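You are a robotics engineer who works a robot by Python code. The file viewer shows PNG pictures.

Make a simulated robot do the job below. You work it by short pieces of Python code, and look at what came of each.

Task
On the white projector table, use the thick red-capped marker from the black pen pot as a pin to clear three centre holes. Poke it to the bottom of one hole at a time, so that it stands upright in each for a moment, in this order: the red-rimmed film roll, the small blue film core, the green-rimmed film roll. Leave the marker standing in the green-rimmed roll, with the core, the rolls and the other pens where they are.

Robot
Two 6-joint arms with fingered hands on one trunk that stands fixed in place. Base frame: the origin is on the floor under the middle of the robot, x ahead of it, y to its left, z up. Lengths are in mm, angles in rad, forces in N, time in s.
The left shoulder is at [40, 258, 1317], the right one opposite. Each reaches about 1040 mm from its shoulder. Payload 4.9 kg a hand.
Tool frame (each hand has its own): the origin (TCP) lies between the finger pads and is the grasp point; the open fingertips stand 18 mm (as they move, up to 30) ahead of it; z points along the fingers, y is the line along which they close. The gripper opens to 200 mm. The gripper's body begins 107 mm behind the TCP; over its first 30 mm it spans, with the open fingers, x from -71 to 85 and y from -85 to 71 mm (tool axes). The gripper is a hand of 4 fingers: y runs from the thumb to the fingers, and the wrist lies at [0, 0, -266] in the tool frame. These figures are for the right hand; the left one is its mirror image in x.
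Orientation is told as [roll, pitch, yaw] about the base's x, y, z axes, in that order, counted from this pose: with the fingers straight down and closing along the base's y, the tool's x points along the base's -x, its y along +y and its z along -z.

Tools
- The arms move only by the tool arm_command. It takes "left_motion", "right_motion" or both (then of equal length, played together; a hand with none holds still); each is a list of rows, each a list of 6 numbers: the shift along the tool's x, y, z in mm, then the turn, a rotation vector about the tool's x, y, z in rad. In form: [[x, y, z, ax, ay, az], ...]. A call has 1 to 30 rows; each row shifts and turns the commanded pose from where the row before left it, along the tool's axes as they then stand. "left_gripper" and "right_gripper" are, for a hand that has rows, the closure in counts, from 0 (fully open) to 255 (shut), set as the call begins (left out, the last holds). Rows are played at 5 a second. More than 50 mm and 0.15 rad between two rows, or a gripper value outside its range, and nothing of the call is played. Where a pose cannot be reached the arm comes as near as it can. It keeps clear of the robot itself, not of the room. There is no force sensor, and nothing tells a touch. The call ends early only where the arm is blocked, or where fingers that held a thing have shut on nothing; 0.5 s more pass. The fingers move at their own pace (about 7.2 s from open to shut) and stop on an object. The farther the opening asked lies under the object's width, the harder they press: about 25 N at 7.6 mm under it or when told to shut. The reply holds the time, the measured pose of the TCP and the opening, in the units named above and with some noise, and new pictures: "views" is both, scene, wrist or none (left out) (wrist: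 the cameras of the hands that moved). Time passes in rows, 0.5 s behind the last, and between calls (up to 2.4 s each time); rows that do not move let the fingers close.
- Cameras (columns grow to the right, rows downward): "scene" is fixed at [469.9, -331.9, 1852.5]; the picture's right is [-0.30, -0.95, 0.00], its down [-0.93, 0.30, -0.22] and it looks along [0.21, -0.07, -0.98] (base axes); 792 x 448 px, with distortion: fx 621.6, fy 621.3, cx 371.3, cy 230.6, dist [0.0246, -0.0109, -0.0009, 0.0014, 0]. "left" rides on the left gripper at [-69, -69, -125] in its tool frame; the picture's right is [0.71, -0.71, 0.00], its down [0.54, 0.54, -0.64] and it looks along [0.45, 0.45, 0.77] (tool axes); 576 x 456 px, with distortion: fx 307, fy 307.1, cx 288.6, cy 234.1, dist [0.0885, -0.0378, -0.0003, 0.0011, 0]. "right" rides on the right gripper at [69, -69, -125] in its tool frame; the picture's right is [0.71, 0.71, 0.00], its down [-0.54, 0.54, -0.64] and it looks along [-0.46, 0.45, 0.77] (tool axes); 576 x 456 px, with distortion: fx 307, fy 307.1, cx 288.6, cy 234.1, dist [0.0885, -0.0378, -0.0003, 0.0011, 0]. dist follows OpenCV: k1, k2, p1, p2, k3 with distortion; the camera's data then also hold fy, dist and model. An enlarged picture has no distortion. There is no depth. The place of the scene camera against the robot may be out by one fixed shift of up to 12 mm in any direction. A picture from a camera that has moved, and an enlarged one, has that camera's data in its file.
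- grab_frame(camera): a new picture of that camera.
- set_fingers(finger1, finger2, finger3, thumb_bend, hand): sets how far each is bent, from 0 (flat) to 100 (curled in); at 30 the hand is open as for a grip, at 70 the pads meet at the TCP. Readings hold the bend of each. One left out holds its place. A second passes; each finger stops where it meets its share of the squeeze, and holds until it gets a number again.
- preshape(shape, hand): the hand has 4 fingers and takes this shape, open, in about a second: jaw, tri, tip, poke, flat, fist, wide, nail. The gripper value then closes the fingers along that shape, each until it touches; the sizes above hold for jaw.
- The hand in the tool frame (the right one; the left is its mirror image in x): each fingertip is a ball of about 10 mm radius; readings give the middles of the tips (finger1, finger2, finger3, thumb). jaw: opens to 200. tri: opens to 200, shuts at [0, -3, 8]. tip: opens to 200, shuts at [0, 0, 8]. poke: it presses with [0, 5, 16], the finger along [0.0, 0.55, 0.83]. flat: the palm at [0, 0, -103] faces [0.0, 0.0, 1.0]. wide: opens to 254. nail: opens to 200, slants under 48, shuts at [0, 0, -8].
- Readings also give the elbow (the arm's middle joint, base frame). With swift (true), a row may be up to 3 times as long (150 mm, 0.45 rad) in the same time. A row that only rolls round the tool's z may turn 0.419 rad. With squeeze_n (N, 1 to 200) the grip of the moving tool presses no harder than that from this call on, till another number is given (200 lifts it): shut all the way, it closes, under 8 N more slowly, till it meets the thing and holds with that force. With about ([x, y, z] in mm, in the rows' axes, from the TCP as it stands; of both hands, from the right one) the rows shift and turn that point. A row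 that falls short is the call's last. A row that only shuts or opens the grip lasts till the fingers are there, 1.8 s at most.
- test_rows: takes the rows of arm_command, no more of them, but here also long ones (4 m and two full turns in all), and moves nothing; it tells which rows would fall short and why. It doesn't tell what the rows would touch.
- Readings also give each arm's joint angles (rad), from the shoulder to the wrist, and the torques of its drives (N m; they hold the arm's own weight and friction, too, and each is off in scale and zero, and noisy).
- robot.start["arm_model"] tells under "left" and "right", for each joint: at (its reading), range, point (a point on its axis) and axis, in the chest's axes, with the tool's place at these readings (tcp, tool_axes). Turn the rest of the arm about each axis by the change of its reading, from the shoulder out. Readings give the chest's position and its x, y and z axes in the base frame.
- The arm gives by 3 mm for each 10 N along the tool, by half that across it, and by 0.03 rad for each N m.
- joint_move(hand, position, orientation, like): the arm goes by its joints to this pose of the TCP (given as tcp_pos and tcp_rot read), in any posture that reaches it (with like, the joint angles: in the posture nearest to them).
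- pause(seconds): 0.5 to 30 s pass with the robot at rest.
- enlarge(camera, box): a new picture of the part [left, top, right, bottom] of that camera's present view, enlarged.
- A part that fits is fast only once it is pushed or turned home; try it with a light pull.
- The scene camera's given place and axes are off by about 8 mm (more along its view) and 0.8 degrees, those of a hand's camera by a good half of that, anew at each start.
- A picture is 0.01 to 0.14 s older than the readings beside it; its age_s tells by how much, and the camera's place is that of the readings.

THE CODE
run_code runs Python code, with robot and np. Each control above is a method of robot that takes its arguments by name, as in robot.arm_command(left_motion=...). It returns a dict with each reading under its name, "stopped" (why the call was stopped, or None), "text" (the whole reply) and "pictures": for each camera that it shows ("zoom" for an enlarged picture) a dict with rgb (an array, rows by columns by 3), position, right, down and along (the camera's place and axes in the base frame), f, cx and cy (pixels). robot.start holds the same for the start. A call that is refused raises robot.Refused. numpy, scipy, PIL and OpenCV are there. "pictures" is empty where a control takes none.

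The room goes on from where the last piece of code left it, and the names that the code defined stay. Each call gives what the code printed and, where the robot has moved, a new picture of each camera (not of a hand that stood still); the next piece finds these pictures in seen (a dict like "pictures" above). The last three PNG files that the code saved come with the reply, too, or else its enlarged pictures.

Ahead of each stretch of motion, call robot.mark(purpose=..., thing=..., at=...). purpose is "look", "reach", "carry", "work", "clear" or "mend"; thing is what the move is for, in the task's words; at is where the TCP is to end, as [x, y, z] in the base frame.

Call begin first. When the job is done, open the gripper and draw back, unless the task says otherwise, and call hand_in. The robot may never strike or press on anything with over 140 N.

Request:
begin()

```text
The code runs in /workdir/runs/start0.
clock: 0.0
left_tcp_pos: [444.6, 406.1, 1081.9]
left_tcp_rot: [-0.001, 0.0, 0.002]
left_gripper_width: 199.8
left_shape: jaw
left_bend: [30.0, 30.0, 30.0, 30.0]
left_fingertips: [[-110.0, 0.3, 7.3], [0.2, 110.0, 8.7], [109.3, 0.1, 7.6], [0.2, -111.4, 7.6]]
left_joint angles: [-0.223, 2.246, 0.0, 2.133, 2.384, -1.213, 2.412]
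left_joint torques: [15.3, 15.9, -1.94, -4.64, 0.27, -0.31, 0.08]
left_elbow: [119.3, 551.3, 1537.7]
right_tcp_pos: [486.8, -554.5, 1080.5]
right_tcp_rot: [0.0, -0.001, -0.508]
right_gripper_width: 199.8
right_shape: jaw
right_bend: [30.0, 30.0, 30.0, 30.0]
right_fingertips: [[109.1, 0.6, 8.2], [0.3, 108.3, 7.8], [-109.3, 0.3, 8.1], [0.4, -109.9, 8.1]]
right_joint angles: [-0.225, 1.981, 0.0, 1.78, -1.653, 1.506, 1.845]
right_joint torques: [17.5, 21.35, -0.92, -6.08, 0.07, -0.37, 0.32]
right_elbow: [105.4, -601.8, 1452.9]
chest position: [-0.3, 0.6, 1317.4]
chest axes: [[1.0, 0.0, 0.0], [0.0, 1.0, 0.0], [0.0, 0.0, 1.0]]
at 0 s; pictures: scene, right, left
```

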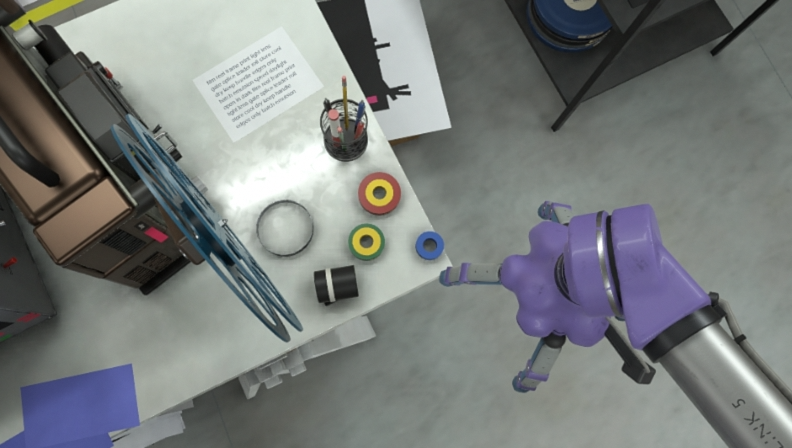

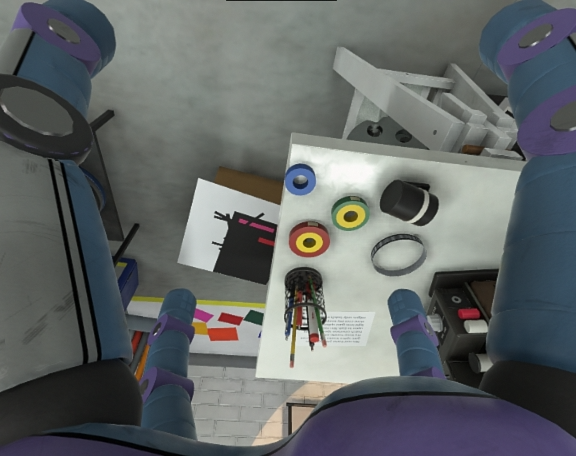

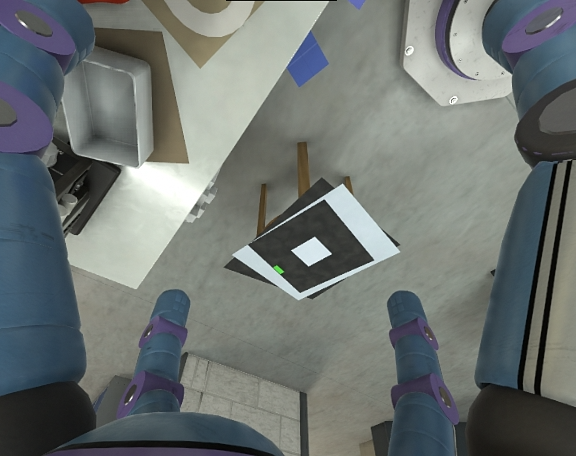

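```python
import cv2
from PIL import Image
print(robot.start.keys())
print(robot.start['arm_model'])
for k,p in robot.start['pictures'].items():
    print(k,{a:b for a,b in p.items() if a!='rgb'})
z1=robot.enlarge(camera='scene',box=[300,60,400,175])
print(z1['text'])
print({a:b for a,b in z1['pictures']['zoom'].items() if a!='rgb'}, z1['pictures']['zoom']['rgb'].shape)
z2=robot.enlarge(camera='right',box=[255,260,355,375])
z3=robot.enlarge(camera='scene',box=[335,160,455,275])
```

```text
dict_keys(['stopped', 'text', 'clock', 'left_tcp_pos', 'left_tcp_rot', 'left_gripper_width', 'left_shape', 'left_bend', 'left_fingertips', 'left_joint angles', 'left_joint torques', 'left_elbow', 'right_tcp_pos', 'right_tcp_rot', 'right_gripper_width', 'right_shape', 'right_bend', 'right_fingertips', 'right_joint angles', 'right_joint torques', 'right_elbow', 'chest position', 'chest axes', 'pictures', 'arm_model'])
{'left': {'at': [-0.2227, 2.24589, 0.0, 2.13209, 2.38482, -1.21231, 2.41187], 'range': [[-1.15192, 2.96706], [-0.40143, 2.56563], [0.0, 0.0], [0.03491, 2.51327], [-2.86234, 2.86234], [-2.86234, 2.86234], [-3.00197, 3.00197]], 'point': [[40.0, 181.6, 0.0], [40.0, 258.1, 0.0], [55.5, 345.5, 68.2], [123.5, 549.4, 220.2], [240.1, 518.2, 168.1], [443.5, 405.7, 29.8], [443.7, 405.8, -25.2]], 'axis': [[0.0, -1.0, 0.0], [0.9753, 0.0, -0.2209], [0.0, 0.0, 0.0], [-0.1725, 0.6249, -0.7614], [-0.7522, 0.4155, 0.5115], [-0.6457, -0.5785, 0.4983], [-0.0025, -0.0003, 1.0]], 'slides': [False, False, False, False, False, False, False], 'tcp': [444.2, 405.8, -235.9], 'tool_axes': [[-1.0, -0.0016, -0.0025], [-0.0016, 1.0, 0.0003], [0.0025, 0.0003, -1.0]]}, 'right': {'at': [-0.22445, 1.98025, 0.0, 1.78058, -1.65248, 1.50552, 1.84411], 'range': [[-1.15192, 2.96706], [-0.40143, 2.56563], [0.0,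 0.0], [0.03491, 2.51327], [-2.86234, 2.86234], [-2.86234, 2.86234], [-3.00197, 3.00197]], 'point': [[40.0, -181.7, 0.0], [40.0, -258.1, 0.0], [49.9, -360.8, 43.5], [105.0, -600.4, 137.5], [233.6, -605.5, 110.5], [486.5, -553.8, 29.7], [486.6, -553.8, -25.3]], 'axis': [[0.0, -1.0, 0.0], [-0.9749, 0.0, 0.2226], [0.0, 0.0, 0.0], [0.2042, 0.3982, 0.8943], [0.9351, 0.191, -0.2986], [0.2033, 0.8418, -0.5001], [0.0005, -0.0001, -1.0]], 'slides': [False, False, False, False, False, False, False], 'tcp': [486.7, -553.9, -236.0], 'tool_axes': [[-0.8728, 0.4881, -0.0005], [0.4881, 0.8728, 0.0002], [0.0005, -0.0001, -1.0]]}}
scene {'position': array([ 469.9, -331.9, 1852.5]), 'right': array([-0.3041, -0.9526,  0.    ]), 'down': array([-0.9299,  0.2969, -0.217 ]), 'along': array([ 0.2067, -0.066 , -0.9762]), 'f': 621.6, 'cx': 371.3, 'cy': 230.6, 'fy': 621.3, 'dist': array([ 0.0246, -0.0109, -0.0009,  0.0014,  0.    ]), 'model': 'radial', 'age_s': 0.054}
right {'position': array([ 392.6, -580.4, 1206.8]), 'right': array([-2.725e-01,  9.622e-01, -2.000e-04]), 'down': array([0.7363, 0.2087, 0.6436]), 'along': array([ 0.6193,  0.1752, -0.7653]), 'f': 307.0, 'cx': 288.6, 'cy': 234.1, 'fy': 307.1, 'dist': array([ 0.0885, -0.0378, -0.0003,  0.0011,  0.    ]), 'model': 'radial', 'age_s': 0.033}
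left {'position': array([ 512.3,  337.1, 1208.2]), 'right': array([-0.706 , -0.7082, -0.0013]), 'down': array([-0.5441,  0.5411,  0.6412]), 'along': array([-0.4535,  0.4533, -0.7673]), 'f': 307.0, 'cx': 288.6, 'cy': 234.1, 'fy': 307.1, 'dist': array([ 0.0885, -0.0378, -0.0003,  0.0011,  0.    ]), 'model': 'radial', 'age_s': 0.043}
3.90 times; it has an f, cx and cy of its own
{'position': array([ 469.9, -331.9, 1852.5]), 'right': array([-0.3041, -0.9526,  0.    ]), 'down': array([-0.9299,  0.2969, -0.217 ]), 'along': array([ 0.2067, -0.066 , -0.9762]), 'f': 2424.6, 'cx': 479.0, 'cy': 664.0, 'age_s': 0.054} (447, 792, 3)
at 0 s; pictures: 002_zoom.png, 003_zoom.png, 004_zoom.png
```

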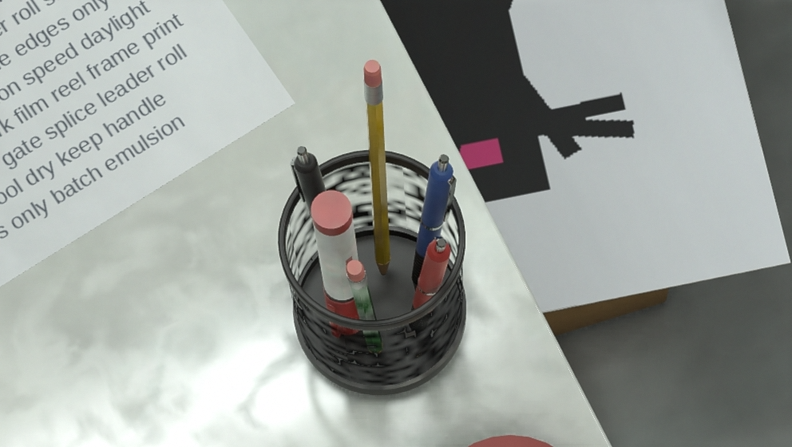

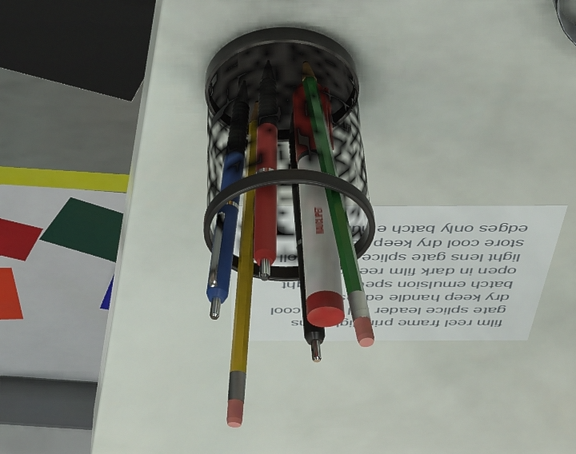

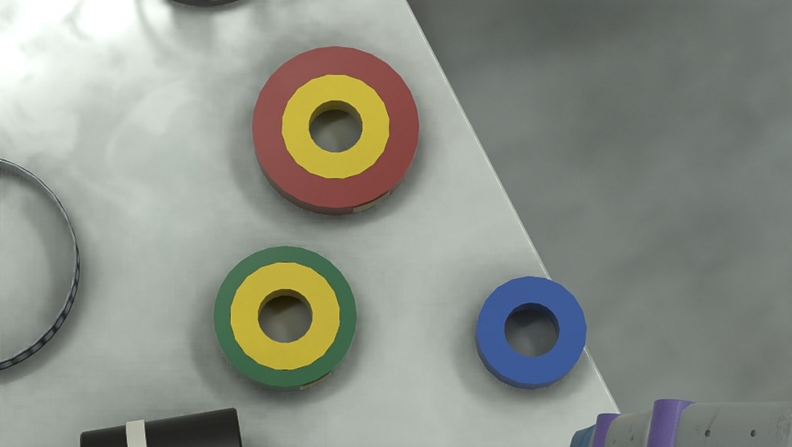

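```python
def zoom(cam,box):
    r=robot.enlarge(camera=cam,box=box); return r['pictures']['zoom']
S_pot=zoom('scene',[300,70,400,145])
R_pot=z2['pictures']['zoom']
S_roll=z3['pictures']['zoom']
R_roll=zoom('right',[275,158,385,262])
R_pot2=zoom('right',[265,298,355,373])
for p in (S_pot,R_pot,S_roll,R_roll,R_pot2): print({a:b for a,b in p.items() if a!='rgb'})
```

```text
{'position': array([ 469.9, -331.9, 1852.5]), 'right': array([-0.3041, -0.9526,  0.    ]), 'down': array([-0.9299,  0.2969, -0.217 ]), 'along': array([ 0.2067, -0.066 , -0.9762]), 'f': 3715.9, 'cx': 523.2, 'cy': 958.4, 'age_s': 0.054}
{'position': array([ 392.6, -580.4, 1206.8]), 'right': array([-2.725e-01,  9.622e-01, -2.000e-04]), 'down': array([0.7363, 0.2087, 0.6436]), 'along': array([ 0.6193,  0.1752, -0.7653]), 'f': 1236.6, 'cx': 222.4, 'cy': -103.9, 'age_s': 0.033}
{'position': array([ 469.9, -331.9, 1852.5]), 'right': array([-0.3041, -0.9526,  0.    ]), 'down': array([-0.9299,  0.2969, -0.217 ]), 'along': array([ 0.2067, -0.066 , -0.9762]), 'f': 2415.8, 'cx': 304.0, 'cy': 274.2, 'age_s': 0.054}
{'position': array([ 392.6, -580.4, 1206.8]), 'right': array([-2.725e-01,  9.622e-01, -2.000e-04]), 'down': array([0.7363, 0.2087, 0.6436]), 'along': array([ 0.6193,  0.1752, -0.7653]), 'f': 1347.4, 'cx': 108.2, 'cy': 332.1, 'age_s': 0.033}
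{'position': array([ 392.6, -580.4, 1206.8]), 'right': array([-2.725e-01,  9.622e-01, -2.000e-04]), 'down': array([0.7363, 0.2087, 0.6436]), 'along': array([ 0.6193,  0.1752, -0.7653]), 'f': 1903.0, 'cx': 156.9, 'cy': -393.1, 'age_s': 0.033}
at 0 s; pictures: 005_zoom.png, 006_zoom.png, 007_zoom.png
```

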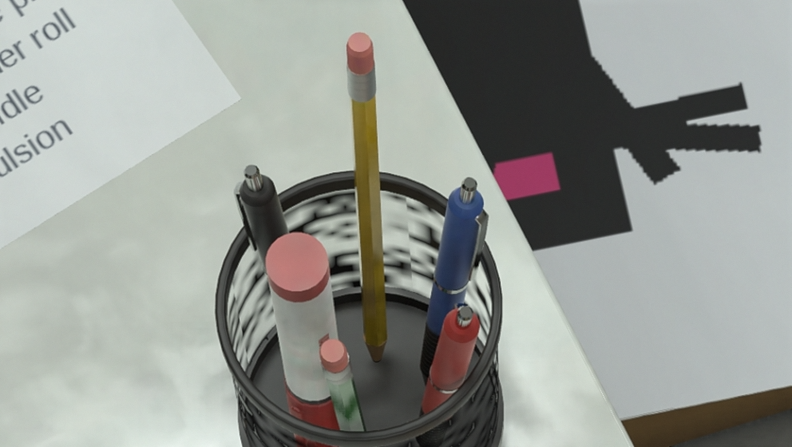

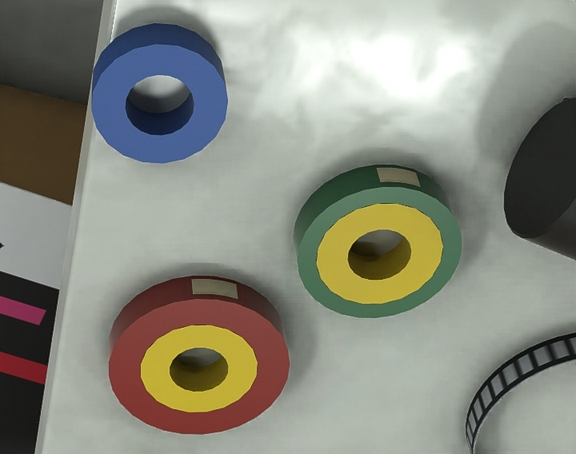

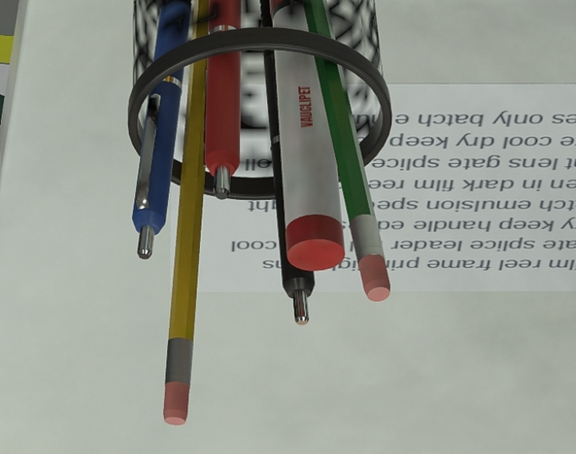

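```python
np.set_printoptions(precision=2,suppress=True,linewidth=150)
def ray(p,u,v):
    if 'dist' in p and p.get('dist') is not None:
        K=np.array([[p['f'],0,p['cx']],[0,p.get('fy',p['f']),p['cy']],[0,0,1.]])
        x,y=cv2.undistortPoints(np.array([[[u,v]]],float),K,np.array(p['dist']))[0,0]
    else:
        x=(u-p['cx'])/p['f']; y=(v-p['cy'])/p['f']
    d=p['along']+x*p['right']+y*p['down']
    return np.array(p['position'],float),d/np.linalg.norm(d)
def tri(*rs):
    A=np.zeros((3,3));b=np.zeros(3)
    for o,d in rs:
        M=np.eye(3)-np.outer(d,d);A+=M;b+=M@o
    X=np.linalg.solve(A,b)
    return X,[ (np.eye(3)-np.outer(d,d))@(X-o) for o,d in rs]
def proj(p,X):
    v=np.atleast_2d(X)-p['position']
    c=np.stack([v@p['right'],v@p['down'],v@p['along']],-1)
    if 'dist' in p:
        K=np.array([[p['f'],0,p['cx']],[0,p.get('fy',p['f']),p['cy']],[0,0,1.]])
        return cv2.projectPoints(c,np.zeros(3),np.zeros(3),K,np.array(p['dist']))[0][:,0]
    return np.stack([p['cx']+p['f']*c[:,0]/c[:,2],p['cy']+p['f']*c[:,1]/c[:,2]],-1)
def onz(p,u,v,z):
    o,d=ray(p,u,v); return o+d*(z-o[2])/d[2]
pairs={'marker_top':((S_pot,297,260),(R_pot2,315,254)),
'green_top':((S_pot,333,349),(R_pot2,378,294)),
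'yellow_top':((S_pot,360,42),(R_pot2,175,420)),
'black_top':((S_pot,251,170),(R_pot2,302,321)),
'blue_top':((S_pot,470,183),(R_pot2,145,256)),
'red_top':((S_pot,465,312),(R_pot2,222,195)),
'redroll':((S_roll,335.5,126),(R_roll,199,369)),
'greenroll':((S_roll,285,315.5),(R_roll,379.5,254.5)),
'core':((S_roll,531.5,330),(R_roll,159.5,104.5)),
}
for k,(a,b) in pairs.items():
    X,e=tri(ray(*a),ray(*b)); print(k,X,e[0])
S0=robot.start['pictures']['scene'];R0=robot.start['pictures']['right']
Sc=zoom('scene',[400,225,500,290]);Rc=zoom('right',[260,115,345,185])
Sp=zoom('scene',[300,92,400,167])
```

```text
marker_top [ 878.23 -395.51  894.69] [-1.    1.69 -0.54]
green_top [ 835.51 -394.63  931.5 ] [-1.12  1.79 -0.57]
yellow_top [ 917.79 -427.72  931.1 ] [-0.65  1.38 -0.46]
black_top [ 904.78 -390.89  901.15] [-0.87  1.54 -0.5 ]
blue_top [ 882.96 -447.08  900.97] [-0.78  1.61 -0.54]
red_top [ 847.4  -434.36  900.4 ] [-0.93  1.7  -0.55]
redroll [ 760.56 -438.17  767.02] [-1.98  2.59 -0.79]
greenroll [ 680.35 -388.27  769.67] [-2.9   2.63 -0.71]
core [ 640.72 -493.85  764.82] [-2.62  2.92 -0.86]
at 0 s; pictures: 008_zoom.png, 009_zoom.png, 010_zoom.png
```

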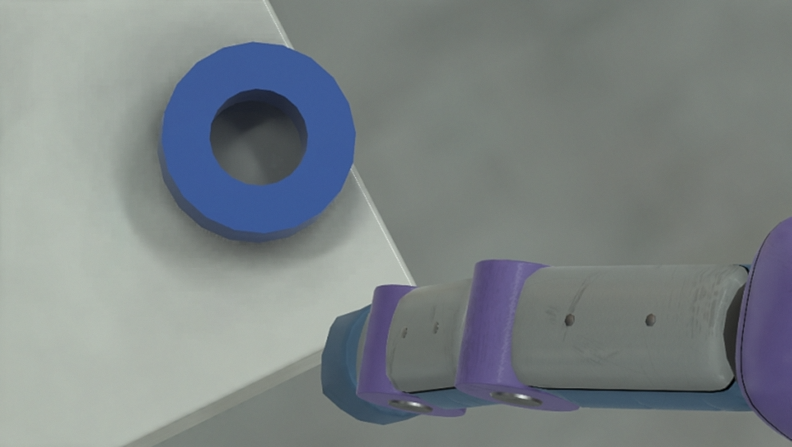

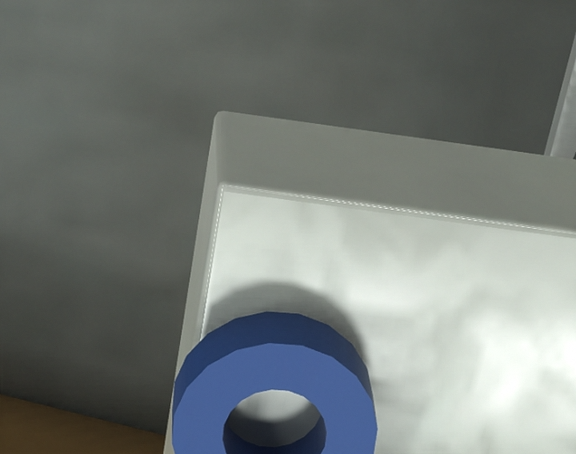

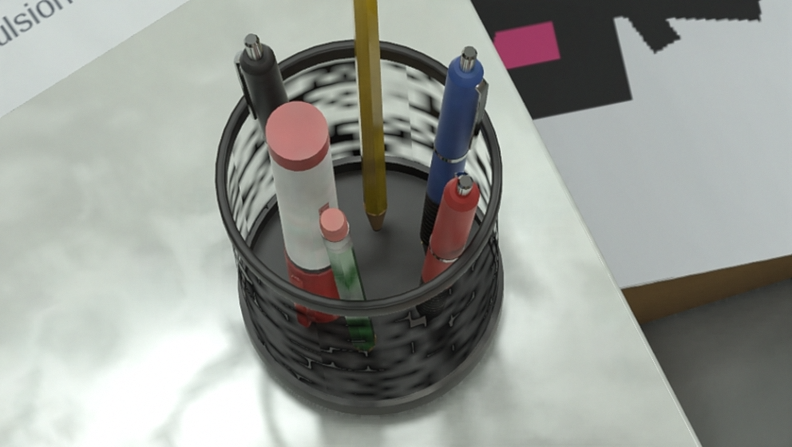

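```python
def crop(p,box,s=3,name='c.png',grid=20,gamma=1.0,pts=None):
    im=p['rgb'][box[1]:box[3],box[0]:box[2]]
    im=(255*(im/255.)**gamma).astype(np.uint8)
    im=cv2.resize(im,None,fx=s,fy=s,interpolation=cv2.INTER_CUBIC).copy()
    if grid:
        for x in range((box[0]//grid+1)*grid,box[2],grid):
            X=int((x-box[0]+.5)*s);cv2.line(im,(X,0),(X,8),(0,255,255),1);cv2.putText(im,str(x),(X-12,20),0,0.35,(0,255,255),1)
        for y in range((box[1]//grid+1)*grid,box[3],grid):
            Y=int((y-box[1]+.5)*s);cv2.line(im,(0,Y),(8,Y),(0,255,255),1);cv2.putText(im,str(y),(10,Y+4),0,0.35,(0,255,255),1)
    if pts is not None:
        for u,v in pts:
            if np.isfinite(u) and abs(u)<1e4 and abs(v)<1e4: cv2.circle(im,(int((u-box[0]+.5)*s),int((v-box[1]+.5)*s)),1,(0,255,0),-1)
    Image.fromarray(im).save(name)
Rp=zoom('right',[265,262,355,337])
crop(Rp,[110,0,450,454],2,'a.png',gamma=0.6)
crop(Sp,[200,20,520,430],2,'b.png',gamma=0.6)
for z in (900,1000,1100,1200): print(onz(S0,290,338,z),onz(S0,300,328,z),onz(S0,128,115,z))
```

```text
[ 550.49 -228.63  900.  ] [ 560.25 -247.21  900.  ] [976.34 -76.66 900.  ]
[ 542.03 -239.47 1000.  ] [ 550.76 -256.1  1000.  ] [ 923.17 -103.46 1000.  ]
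[ 533.56 -250.31 1100.  ] [ 541.28 -264.99 1100.  ] [ 870.   -130.25 1100.  ]
[ 525.1  -261.15 1200.  ] [ 531.79 -273.88 1200.  ] [ 816.83 -157.05 1200.  ]
at 0 s; pictures: a.png, b.png
```

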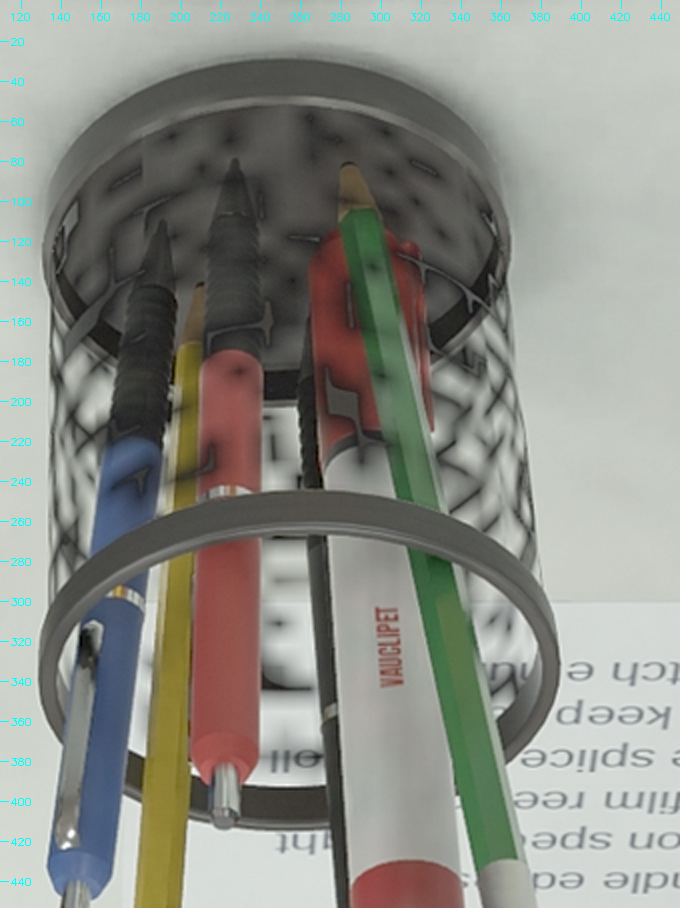

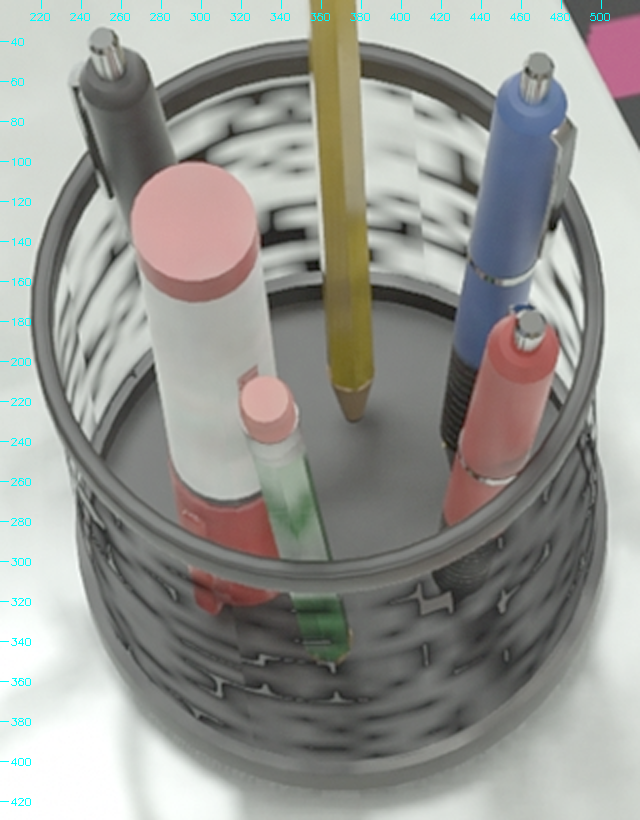

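```python
from scipy.optimize import least_squares
from scipy.spatial.transform import Rotation as Rot
pairs.update({'marker_bot':((Sp,322,293),(Rp,290,131)),
'green_bot':((Sp,368,356),(Rp,283,81)),
'yellow_bot':((Sp,377,228),(Rp,210,141)),
'rim':((Sp,359,173),(Rp,260,335)),
'potbase':((Sp,370,284),(Rp,249,113)),
})
T={}
for k,(a,b) in pairs.items():
    X,e=tri(ray(*a),ray(*b)); T[k]=X; print(k,X,e[0])
print('red_bot',onz(Rp,227,79,756),'blue_bot',onz(Rp,191,110,756))
def diam(p,px,X): return px/p['f']*((X-p['position'])@p['along'])
print('marker d',diam(Sp,62,T['marker_top']),diam(R_pot2,57,T['marker_top']),'cap',diam(Rp,53,T['marker_bot']+[0,0,25]))
print('rim',diam(Sp,286,T['rim']),diam(Rp,260,T['rim']))
print('holes',diam(S_roll,54,T['redroll']),diam(R_roll,59,T['redroll']),diam(S_roll,54,T['greenroll']),diam(R_roll,63,T['greenroll']),diam(Sc,98,T['core']),diam(R_roll,68,T['core']))
print('outer',diam(S_roll,167,T['redroll']),diam(S_roll,142,T['greenroll']),diam(Sc,194,T['core']))
# paper corner
print(tri(ray(S_pot,240,99),ray(R_pot,259,204)))
AM=robot.start['arm_model']['right']
def fk(q):
    R=np.eye(3);t=np.zeros(3);P=[]
    for i in range(7):
        a=np.array(AM['axis'][i]);p=np.array(AM['point'][i]);P.append(R@p+t+[0,0,1317])
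        if np.linalg.norm(a)<.5: continue
        Ri=Rot.from_rotvec(a/np.linalg.norm(a)*(q[i]-AM['at'][i])).as_matrix()
        t=t+R@(p-Ri@p);R=R@Ri
    return R@np.array(AM['tcp'])+t+[0,0,1317],R@np.array(AM['tool_axes']).T,np.array(P)
B0=np.diag([-1.,1,-1])
def rpy2R(r): return Rot.from_euler('xyz',r).as_matrix()@B0
def ik(p,R,q0):
    idx=[0,1,3,4,5,6]
    def f(x):
        q=np.zeros(7);q[idx]=x;pp,RR,_=fk(q)
        return np.r_[pp-p,300*Rot.from_matrix(RR@R.T).as_rotvec()]
    s=least_squares(f,np.array(q0)[idx]);q=np.zeros(7);q[idx]=s.x
    return q,np.linalg.norm(s.fun)
print(rpy2R([0,0,-0.508]).T)
for th in (25,30,35,40):
  for ps in (-0.25,-0.1):
    R=rpy2R([0,-np.radians(th),ps])
    for p in ([878,-395,878],[878,-395,1050],[641,-494,875]):
        q,e=ik(np.array(p),R,AM['at']);print(th,ps,p,q,round(e,1),fk(q)[2][3])
```

```text
marker_top [ 878.23 -395.51  894.69] [-1.    1.69 -0.54]
green_top [ 835.51 -394.63  931.5 ] [-1.12  1.79 -0.57]
yellow_top [ 917.79 -427.72  931.1 ] [-0.65  1.38 -0.46]
black_top [ 904.78 -390.89  901.15] [-0.87  1.54 -0.5 ]
blue_top [ 882.96 -447.08  900.97] [-0.78  1.61 -0.54]
red_top [ 847.4  -434.36  900.4 ] [-0.93  1.7  -0.55]
redroll [ 760.56 -438.17  767.02] [-1.98  2.59 -0.79]
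greenroll [ 680.35 -388.27  769.67] [-2.9   2.63 -0.71]
core [ 640.72 -493.85  764.82] [-2.62  2.92 -0.86]
marker_bot [ 881.06 -395.52  758.61] [-1.65  2.45 -0.77]
green_bot [ 858.79 -404.22  755.5 ] [-1.03  1.5  -0.47]
yellow_bot [ 899.01 -419.28  753.55] [-1.09  1.79 -0.57]
rim [ 878.84 -411.14  849.4 ] [-1.29  2.17 -0.7 ]
potbase [ 881.19 -410.89  753.67] [-1.66  2.55 -0.81]
red_bot [ 861.17 -422.42  756.  ] blue_bot [ 880.28 -430.    756.  ]
marker d 17.079101389214827 17.13299106927202 cap 18.56542092629579
rim 82.2758914386769 83.54696241123294
holes 25.185938194998986 25.807156320704948 24.683692207626173 25.547629192365346 25.407401779864685 25.590603277929123
outer 77.88984589934873 64.9089683978318 50.296285156058666
(array([ 989.94, -397.37,  758.07]), [array([-4.53,  7.7 , -2.69]), array([ 4.53, -7.7 ,  2.69])])
[[-0.87  0.49  0.  ]
 [ 0.49  0.87  0.  ]
 [ 0.    0.   -1.  ]]
25 -0.25 [878, -395, 878] [-1.58  2.99  0.    0.5  -0.26  0.74  1.53] 0.0 [ 408.81 -313.29 1281.89]
25 -0.25 [878, -395, 1050] [-1.2   2.98  0.    0.78 -0.36  0.84  1.52] 0.0 [ 394.88 -318.18 1420.68]
25 -0.25 [641, -494, 875] [-1.01  2.55  0.    1.65  1.45 -0.19 -0.15] 0.0 [ 319.92 -466.   1453.84]
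25 -0.1 [878, -395, 878] [-1.58  2.97  0.    0.5  -0.14  0.73  1.27] 0.0 [ 407.52 -321.72 1282.64]
25 -0.1 [878, -395, 1050] [-1.2   2.95  0.    0.79 -0.27  0.84  1.29] 0.0 [ 393.1  -327.35 1421.03]
25 -0.1 [641, -494, 875] [-1.01  2.51  0.    1.64 -1.48  0.13  2.45] 0.0 [ 311.38 -479.24 1450.24]
30 -0.25 [878, -395, 878] [-1.49  2.99  0.    0.7  -0.27  0.5   1.66] 0.0 [ 410.39 -313.75 1313.49]
30 -0.25 [878, -395, 1050] [-1.13  2.98  0.    0.94 -3.19 -0.64  5.11] 0.0 [ 387.43 -319.13 1442.98]
30 -0.25 [641, -494, 875] [-1.01  2.52  0.    1.71 -2.53  0.25  3.58] 0.0 [ 314.83 -473.97 1451.78]
30 -0.1 [878, -395, 878] [-1.49  2.96  0.    0.7  -0.06  0.49  1.31] 0.0 [ 408.66 -324.29 1314.04]
30 -0.1 [878, -395, 1050] [-1.13  2.95  0.    0.94 -3.04 -0.63  4.82] 0.0 [ 385.1  -330.72 1443.23]
30 -0.1 [641, -494, 875] [-1.    2.47  0.    1.69  6.87 -0.15 -5.81] 0.0 [ 303.41 -490.39 1447.22]
35 -0.25 [878, -395, 878] [-1.45  2.99  0.    0.83 -0.36  0.3   1.84] 0.0 [ 410.17 -313.82 1330.08]
35 -0.25 [878, -395, 1050] [-1.09  2.97  0.    1.06 -0.44  0.46  1.79] 0.0 [ 381.42 -320.1  1458.02]
35 -0.25 [641, -494, 875] [-1.01  2.5   0.    1.76 -5.9  -0.36  7.23] 0.0 [ 311.63 -480.74 1447.19]
35 -0.1 [878, -395, 878] [-1.44  2.96  0.    0.84  0.04  0.29  1.3 ] 0.0 [ 408.02 -326.51 1330.56]
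35 -0.1 [878, -395, 1050] [-1.09  2.94  0.    1.06 -0.19  0.44  1.41] 0.0 [ 378.5  -334.23 1458.15]
35 -0.1 [641, -494, 875] [-1.    2.44  0.    1.74 -3.14  0.27  3.95] 0.0 [ 297.07 -500.27 1441.79]
40 -0.25 [878, -395, 878] [-1.42  2.99  0.    0.93 -0.77  0.14  2.33] 0.0 [ 409.8  -313.55 1338.77]
40 -0.25 [878, -395, 1050] [-1.06  2.97  0.    1.15 -0.61  0.29  2.04] 0.0 [ 377.15 -320.76 1467.68]
40 -0.25 [641, -494, 875] [-1.03  2.49  0.    1.79 -6.06 -0.5   7.44] 0.0 [ 310.67 -485.7  1440.44]
40 -0.1 [878, -395, 878] [-1.42  2.95  0.    0.93  0.34  0.11  1.09] 0.0 [ 407.24 -328.37 1339.23]
40 -0.1 [878, -395, 1050] [-1.06  2.93  0.    1.16 -0.17  0.26  1.48] 0.0 [ 373.59 -337.54 1467.68]
40 -0.1 [641, -494, 875] [-1.02  2.41  0.    1.77 -3.38  0.41  4.09] 0.0 [ 292.76 -508.41 1434.29]
at 0 s; pictures: none, as the robot has not moved
```

```python
q0=np.array(AM['at'])
seed=[0.6,0.3,0,1.3,-2.5,1.2,1.5]
for sd in ([0.6,0.3,0,1.3,-2.8,1.2,1.5],[0.6,0.3,0,1.3,0,-1.2,-1.5],[0.6,0.3,0,1.3,0,1.2,1.5]):
  print('seed',sd)
  for th,ps,p in ((30,0.03,[700,-470,1040]),(30,0.03,[850,-395,960]),(30,0.03,[878,-395,880]),(30,0.03,[878,-395,1070]),(30,0.03,[760,-438,875]),(30,0.1,[641,-494,875]),(30,0.2,[680,-388,875])):
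    q,e=ik(np.array(p),rpy2R([0,-np.radians(th),ps]),sd);P=fk(q)[2];print(p,q,round(e,1),P[3],P[5])
print(AM['range'])
Sreel=zoom('scene',[60,90,400,360])
```

```text
seed [0.6, 0.3, 0, 1.3, -2.8, 1.2, 1.5]
[700, -470, 1040] [ 0.53  0.61  0.    1.65 -3.18  2.01  0.93] 0.0 [ 221.69 -473.23 1070.  ] [ 567.12 -473.89 1270.05]
[850, -395, 960] [ 0.84  0.23  0.    1.03 -3.39  1.63  0.93] 0.0 [ 332.19 -344.8  1099.26] [ 717.12 -398.89 1190.05]
[878, -395, 880] [ 0.93  0.2   0.    0.69 -3.28  1.3   1.  ] 0.0 [ 351.66 -332.9  1123.15] [ 745.12 -398.89 1110.05]
[878, -395, 1070] [ 1.06  0.22  0.    0.93 -3.49  1.78  0.86] 0.0 [ 373.3  -340.31 1167.16] [ 745.12 -398.88 1300.05]
[760, -438, 875] [ 0.51  0.37  0.    1.31 -3.21  1.57  0.98] 0.0 [ 238.15 -393.62 1029.47] [ 627.12 -441.89 1105.05]
[641, -494, 875] [ 0.15  0.73  0.    1.65 -2.81  1.49  1.09] 0.0 [ 113.87 -506.4  1046.46] [ 508.72 -507.18 1105.05]
[680, -388, 875] [ 0.28  0.43  0.    1.64 -3.13  1.67  0.9 ] 0.0 [ 164.78 -412.45  999.34] [ 549.69 -414.31 1105.05]
seed [0.6, 0.3, 0, 1.3, 0, -1.2, -1.5]
[700, -470, 1040] [ 0.53  0.61  0.    1.65  1.3  -2.01 -0.88] 0.0 [ 221.84 -473.07 1069.97] [ 567.21 -473.85 1270.11]
[850, -395, 960] [ 0.84  0.23  0.    1.03  0.73 -1.63 -1.23] 0.0 [ 332.3  -344.7  1099.37] [ 717.23 -398.86 1190.12]
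[878, -395, 880] [ 0.93  0.2   0.    0.68  0.59 -1.3  -1.41] 0.0 [ 351.79 -332.81 1123.33] [ 745.23 -398.87 1110.12]
[878, -395, 1070] [ 1.06  0.22  0.    0.92  0.76 -1.78 -1.18] 0.0 [ 373.39 -340.22 1167.31] [ 745.23 -398.86 1300.11]
[760, -438, 875] [ 0.51  0.37  0.    1.31  0.86 -1.57 -1.23] 0.0 [ 238.28 -393.49 1029.5 ] [ 627.23 -441.86 1105.12]
[641, -494, 875] [ 0.15  0.73  0.    1.65  1.19 -1.49 -1.18] 0.0 [ 114.   -506.24 1046.35] [ 508.82 -507.14 1105.11]
[680, -388, 875] [ 0.28  0.43  0.    1.64  1.03 -1.67 -1.23] 0.0 [ 164.9  -412.29  999.31] [ 549.8  -414.27 1105.12]
seed [0.6, 0.3, 0, 1.3, 0, 1.2, 1.5]
[700, -470, 1040] [0.53 0.61 0.   1.65 3.11 2.01 0.93] 0.0 [ 221.69 -473.23 1070.  ] [ 567.12 -473.89 1270.05]
[850, -395, 960] [0.84 0.23 0.   1.03 2.9  1.63 0.93] 0.0 [ 332.19 -344.8  1099.26] [ 717.12 -398.89 1190.05]
[878, -395, 880] [0.93 0.2  0.   0.69 3.   1.3  1.  ] 0.0 [ 351.66 -332.9  1123.15] [ 745.12 -398.89 1110.05]
[878, -395, 1070] [1.06 0.22 0.   0.93 2.8  1.78 0.86] 0.0 [ 373.3  -340.31 1167.16] [ 745.12 -398.88 1300.05]
[760, -438, 875] [0.51 0.37 0.   1.31 3.08 1.57 0.98] 0.0 [ 238.15 -393.62 1029.47] [ 627.12 -441.89 1105.05]
[641, -494, 875] [0.15 0.73 0.   1.65 3.47 1.49 1.09] 0.0 [ 113.87 -506.4  1046.46] [ 508.72 -507.18 1105.05]
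[680, -388, 875] [0.28 0.43 0.   1.64 3.16 1.67 0.9 ] 0.0 [ 164.78 -412.45  999.34] [ 549.69 -414.31 1105.05]
[[-1.15192, 2.96706], [-0.40143, 2.56563], [0.0, 0.0], [0.03491, 2.51327], [-2.86234, 2.86234], [-2.86234, 2.86234], [-3.00197, 3.00197]]
at 0 s; pictures: 012_zoom.png
```

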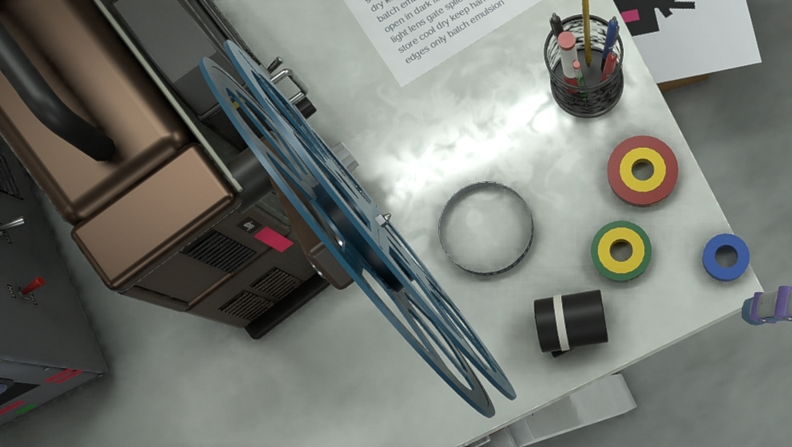

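```python
seed=[0.6,0.3,0,1.3,0.8,-1.5,-1.2]
for th,ps,p in ((30,0.03,[700,-470,1040]),(35,0.03,[720,-480,1020]),(30,0.03,[760,-450,1010])):
    q1,e=ik(np.array(p),rpy2R([0,-np.radians(th),ps]),seed)
    print(p,q1)
    a=fk(q0)[0];b=np.array(p)
    for s in np.linspace(0,1,11):
        t,R,P=fk(q0+(q1-q0)*s)
        u=np.clip((t-a)@(b-a)/((b-a)@(b-a)),0,1)
        print(round(s,1),t,R[:,2],P[3],P[5],round(np.linalg.norm(t-a-u*(b-a))))
```

```text
[700, -470, 1040] [ 0.53  0.61  0.    1.65  1.3  -2.01 -0.88]
0.0 [ 486.7 -553.9 1081. ] [ 0. -0. -1.] [ 105.  -600.4 1454.5] [ 486.5 -553.8 1346.7] 0
0.1 [ 565.96 -492.09 1103.44] [ 0.33  0.31 -0.89] [  87.35 -617.44 1411.52] [ 477.67 -573.49 1340.45] 48
0.2 [ 641.95 -459.7  1171.09] [ 0.64  0.48 -0.6 ] [  76.42 -627.78 1365.07] [ 472.04 -587.7  1330.29] 124
0.3 [ 699.09 -475.32 1256.37] [ 0.86  0.45 -0.23] [  72.76 -631.23 1316.85] [ 470.37 -595.97 1317.41] 213
0.4 [ 730.69 -535.4  1321.54] [0.97 0.24 0.07] [  76.55 -627.73 1268.65] [ 473.11 -597.96 1303.2 ] 287
0.5 [ 740.85 -614.46 1337.34] [ 0.98 -0.08  0.18] [  87.61 -617.34 1222.23] [ 480.41 -593.44 1289.13] 326
0.6 [ 739.61 -676.66 1297.16] [ 0.93 -0.35  0.08] [ 105.38 -600.25 1179.32] [ 492.08 -582.28 1276.69] 322
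0.7 [ 735.18 -692.75 1218.8 ] [ 0.86 -0.48 -0.18] [ 128.99 -576.79 1141.45] [ 507.59 -564.53 1267.34] 277
0.8 [ 729.21 -653.13 1133.54] [ 0.76 -0.42 -0.49] [ 157.24 -547.39 1109.96] [ 526.09 -540.32 1262.42] 200
0.9 [ 718.26 -570.34 1069.6 ] [ 0.65 -0.23 -0.73] [ 188.72 -512.6  1085.89] [ 546.42 -509.95 1263.05] 103
1.0 [ 700. -470. 1040.] [ 0.5   0.01 -0.87] [ 221.84 -473.07 1069.97] [ 567.21 -473.85 1270.11] 0
[720, -480, 1020] [ 0.48  0.62  0.    1.62  1.19 -1.78 -1.01]
0.0 [ 486.7 -553.9 1081. ] [ 0. -0. -1.] [ 105.  -600.4 1454.5] [ 486.5 -553.8 1346.7] 0
0.1 [ 561.01 -494.57 1099.59] [ 0.31  0.3  -0.9 ] [  87.86 -617.33 1411.68] [ 478.02 -574.58 1338.98] 52
0.2 [ 633.92 -461.66 1159.65] [ 0.61  0.48 -0.63] [  76.95 -627.67 1365.52] [ 472.48 -590.05 1327.13] 125
0.3 [ 691.55 -472.22 1237.72] [ 0.83  0.48 -0.28] [  72.77 -631.23 1317.59] [ 470.66 -599.69 1312.26] 206
0.4 [ 726.93 -524.86 1300.78] [0.96 0.29 0.02] [  75.52 -627.95 1269.55] [ 473.06 -603.08 1295.64] 274
0.5 [ 742.19 -598.85 1321.24] [0.99 0.   0.16] [  85.05 -617.88 1223.04] [ 479.92 -599.93 1278.68] 313
0.6 [ 745.37 -662.63 1289.49] [ 0.96 -0.27  0.1 ] [ 100.91 -601.22 1179.67] [ 491.17 -590.05 1262.82] 312
0.7 [ 744.31 -687.31 1217.44] [ 0.9  -0.43 -0.12] [ 122.34 -578.26 1140.88] [ 506.41 -573.41 1249.51] 274
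0.8 [ 741.74 -658.86 1131.64] [ 0.82 -0.41 -0.41] [ 148.29 -549.43 1107.95] [ 524.95 -550.08 1240.11] 203
0.9 [ 734.97 -582.88 1060.07] [ 0.71 -0.24 -0.66] [ 177.51 -515.25 1081.92] [ 545.79 -520.3  1235.83] 108
1.0 [ 720. -480. 1020.] [ 0.57  0.02 -0.82] [ 208.57 -476.36 1063.53] [ 567.68 -484.44 1237.66] 0
[760, -450, 1010] [ 0.65  0.44  0.    1.44  1.07 -1.91 -1.04]
0.0 [ 486.7 -553.9 1081. ] [ 0. -0. -1.] [ 105.  -600.4 1454.5] [ 486.5 -553.8 1346.7] 0
0.1 [ 570.61 -504.67 1105.94] [ 0.35  0.3  -0.89] [  85.37 -619.13 1405.89] [ 477.78 -583.16 1342.2 ] 50
0.2 [ 649.85 -484.95 1174.2 ] [ 0.67  0.46 -0.59] [  74.62 -629.31 1353.09] [ 472.48 -605.93 1330.72] 132
0.3 [ 707.7  -511.27 1258.07] [ 0.89  0.41 -0.21] [  73.46 -630.72 1298.63] [ 472.21 -620.95 1313.86] 228
0.4 [ 738.07 -578.75 1319.83] [0.98 0.18 0.1 ] [  81.95 -623.31 1245.14] [ 478.13 -627.17 1293.68] 307
0.5 [ 747.44 -661.34 1330.25] [ 0.97 -0.14  0.22] [  99.56 -607.26 1195.17] [ 490.79 -623.81 1272.61] 349
0.6 [ 748.95 -722.79 1282.99] [ 0.9  -0.42  0.11] [ 125.17 -582.95 1151.11] [ 510.09 -610.29 1253.23] 347
0.7 [ 752.99 -732.85 1196.78] [ 0.82 -0.55 -0.16] [ 157.15 -550.96 1114.98] [ 535.21 -586.36 1238.12] 305
0.8 [ 760.81 -680.47 1104.74] [ 0.74 -0.48 -0.47] [ 193.44 -512.04 1088.37] [ 564.62 -552.02 1229.66] 228
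0.9 [ 765.67 -577.32 1037.46] [ 0.64 -0.26 -0.72] [ 231.67 -467.11 1072.3 ] [ 596.18 -507.63 1229.86] 122
1.0 [ 760. -450. 1010.] [ 0.5   0.01 -0.87] [ 269.3  -417.24 1067.21] [ 627.22 -453.85 1240.11] 0
at 0 s; pictures: none, as the robot has not moved
```

```python
print(onz(S0,555,130,0))
TH=np.radians(30);PS=0.03
Rg=rpy2R([0,-TH,PS])
pm=np.array([700,-470,1040.])
q1,e=ik(pm,Rg,seed)
robot.mark(purpose='reach',thing='thick red-capped marker',at=[878,-395,880])
try:
    r=robot.joint_move(hand='right',position=pm.tolist(),orientation=[0,-TH,PS],like=q1.tolist())
    print(r['text'])
    r=robot.preshape(shape='tip',hand='right')
    print(r['text'])
except robot.Refused as ex:
    print('refused',ex)
```

```text
[  995.66 -1107.73     0.  ]
clock: 7.4
left_tcp_pos: [444.7, 406.1, 1081.9]
left_tcp_rot: [-0.001, 0.0, 0.002]
left_gripper_width: 199.9
left_shape: jaw
left_bend: [30.0, 30.0, 30.0, 30.0]
left_fingertips: [[-110.0, 0.3, 7.3], [0.2, 110.0, 8.7], [109.3, 0.1, 7.6], [0.2, -111.4, 7.6]]
left_joint angles: [-0.223, 2.246, 0.0, 2.133, 2.384, -1.213, 2.412]
left_joint torques: [14.82, 16.49, -1.24, -4.86, 0.28, -0.23, 0.09]
left_elbow: [119.3, 551.3, 1537.7]
right_tcp_pos: [700.7, -469.6, 1038.8]
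right_tcp_rot: [0.003, -0.523, 0.028]
right_gripper_width: 199.8
right_shape: jaw
right_bend: [30.0, 30.0, 30.0, 30.0]
right_fingertips: [[109.5, -0.3, 8.8], [0.3, 108.3, 7.8], [-109.3, 0.3, 8.1], [0.4, -109.9, 8.1]]
right_joint angles: [0.527, 0.614, 0.0, 1.649, 1.299, -2.007, -0.881]
right_joint torques: [24.93, 14.6, -0.84, 7.39, 0.12, 0.11, 0.26]
right_elbow: [222.0, -473.9, 1071.1]
chest position: [-0.2, 0.6, 1317.4]
chest axes: [[1.0, 0.0, -0.0001], [0.0, 1.0, 0.0], [0.0001, 0.0, 1.0]]
clock: 8.3
left_tcp_pos: [444.6, 406.1, 1081.9]
left_tcp_rot: [-0.001, 0.0, 0.002]
left_gripper_width: 199.9
left_shape: jaw
left_bend: [30.0, 30.0, 30.0, 30.0]
left_fingertips: [[-110.0, 0.3, 7.3], [0.2, 110.0, 8.7], [109.3, 0.1, 7.6], [0.2, -111.4, 7.6]]
left_joint angles: [-0.223, 2.246, 0.0, 2.133, 2.384, -1.213, 2.412]
left_joint torques: [14.93, 15.88, -1.12, -5.41, 0.26, -0.35, 0.05]
left_elbow: [119.3, 551.3, 1537.7]
right_tcp_pos: [700.3, -469.8, 1039.1]
right_tcp_rot: [0.005, -0.522, 0.024]
right_gripper_width: 199.8
right_shape: tip
right_bend: [0.0, 30.0, 0.0, 30.0]
right_fingertips: [[144.5, -0.4, -11.1], [0.3, 108.3, 7.8], [-144.5, 0.0, -11.1], [0.4, -109.9, 8.1]]
right_joint angles: [0.527, 0.616, 0.0, 1.651, 1.299, -2.007, -0.88]
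right_joint torques: [24.99, 13.72, -0.43, 7.17, -0.01, 0.26, 0.12]
right_elbow: [220.8, -474.9, 1071.5]
chest position: [-0.3, 0.6, 1317.4]
chest axes: [[1.0, 0.0, 0.0], [0.0, 1.0, 0.0], [0.0, 0.0, 1.0]]
at 8 s; pictures: scene, right
```

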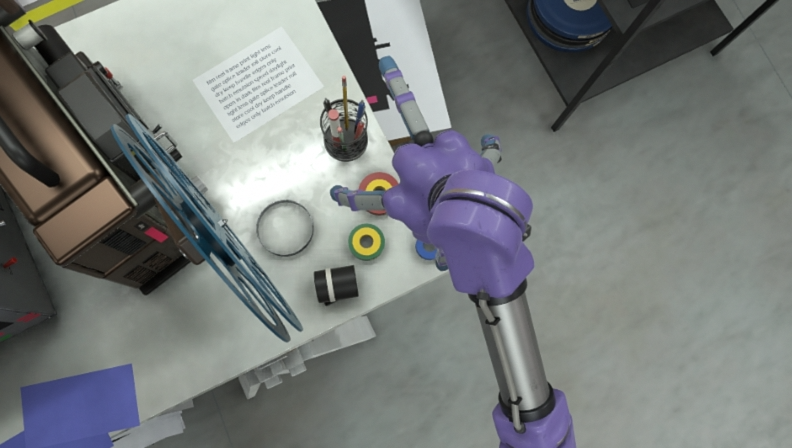

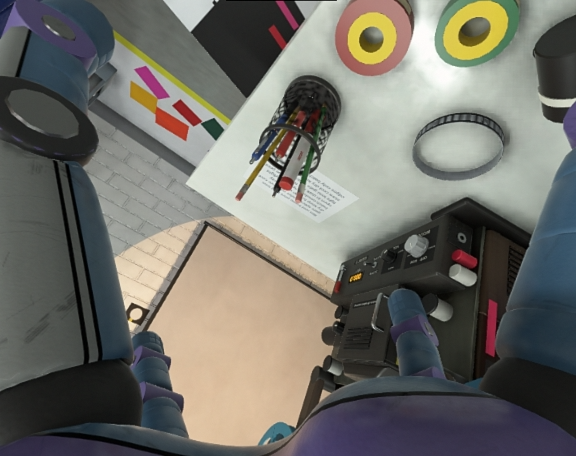

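```python
st1=r; seen1=dict(seen)
M_pot=zoom('right',[228,135,323,210])
M_roll=zoom('right',[330,0,525,100])
M_pot2=zoom('right',[180,70,370,230])
for p in (seen1['right'],M_pot,M_roll,M_pot2): print({a:(b.tolist() if hasattr(b,'tolist') else b) for a,b in p.items() if a!='rgb'})
```

```text
{'position': [578.4, -542.6, 1113.9], 'right': [-0.6313, 0.6904, -0.3533], 'down': [0.1319, 0.5445, 0.8284], 'along': [0.7643, 0.4763, -0.4348], 'f': 307.0, 'cx': 288.6, 'cy': 234.1, 'fy': 307.1, 'dist': [0.0885, -0.0378, -0.0003, 0.0011, 0.0], 'model': 'radial', 'age_s': 0.048}
{'position': [578.4, -542.6, 1113.9], 'right': [-0.6313, 0.6904, -0.3533], 'down': [0.1319, 0.5445, 0.8284], 'along': [0.7643, 0.4763, -0.4348], 'f': 1866.7, 'cx': 367.0, 'cy': 598.8, 'age_s': 0.048}
{'position': [578.4, -542.6, 1113.9], 'right': [-0.6313, 0.6904, -0.3533], 'down': [0.1319, 0.5445, 0.8284], 'along': [0.7643, 0.4763, -0.4348], 'f': 949.7, 'cx': -122.8, 'cy': 696.9, 'age_s': 0.048}
{'position': [578.4, -542.6, 1113.9], 'right': [-0.6313, 0.6904, -0.3533], 'down': [0.1319, 0.5445, 0.8284], 'along': [0.7643, 0.4763, -0.4348], 'f': 891.2, 'cx': 326.9, 'cy': 466.1, 'age_s': 0.048}
at 8 s; pictures: 016_zoom.png, 017_zoom.png, 018_zoom.png
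```

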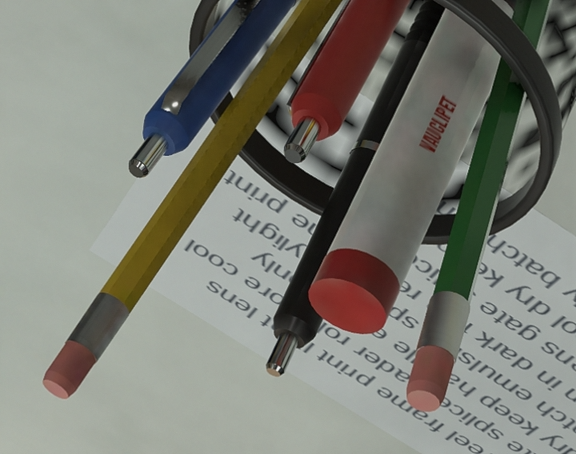

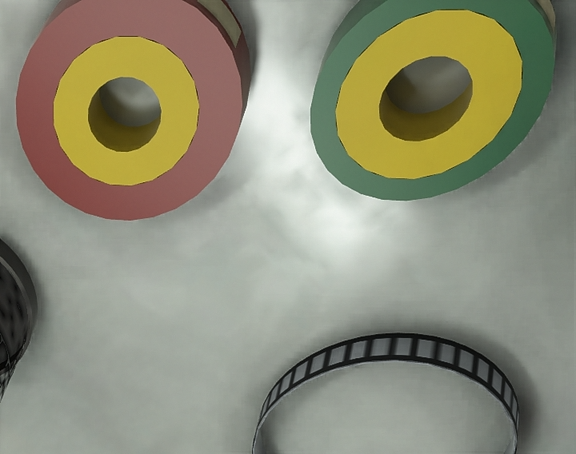

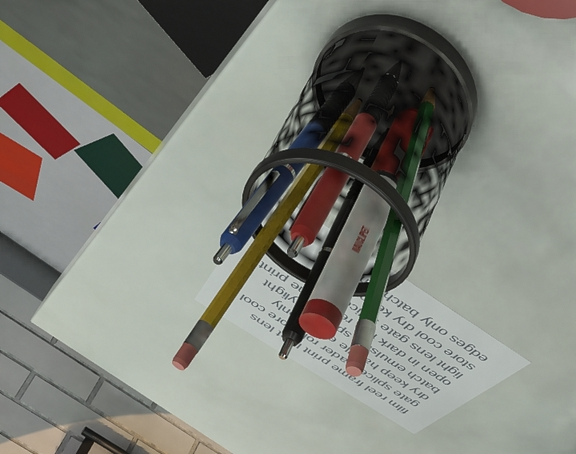

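```python
S_pap=zoom('scene',[180,0,335,150])
S_f2=zoom('scene',[300,160,400,235])
S_f3=zoom('scene',[360,45,520,170])
```

```text
at 8 s; pictures: 019_zoom.png, 020_zoom.png, 021_zoom.png
```

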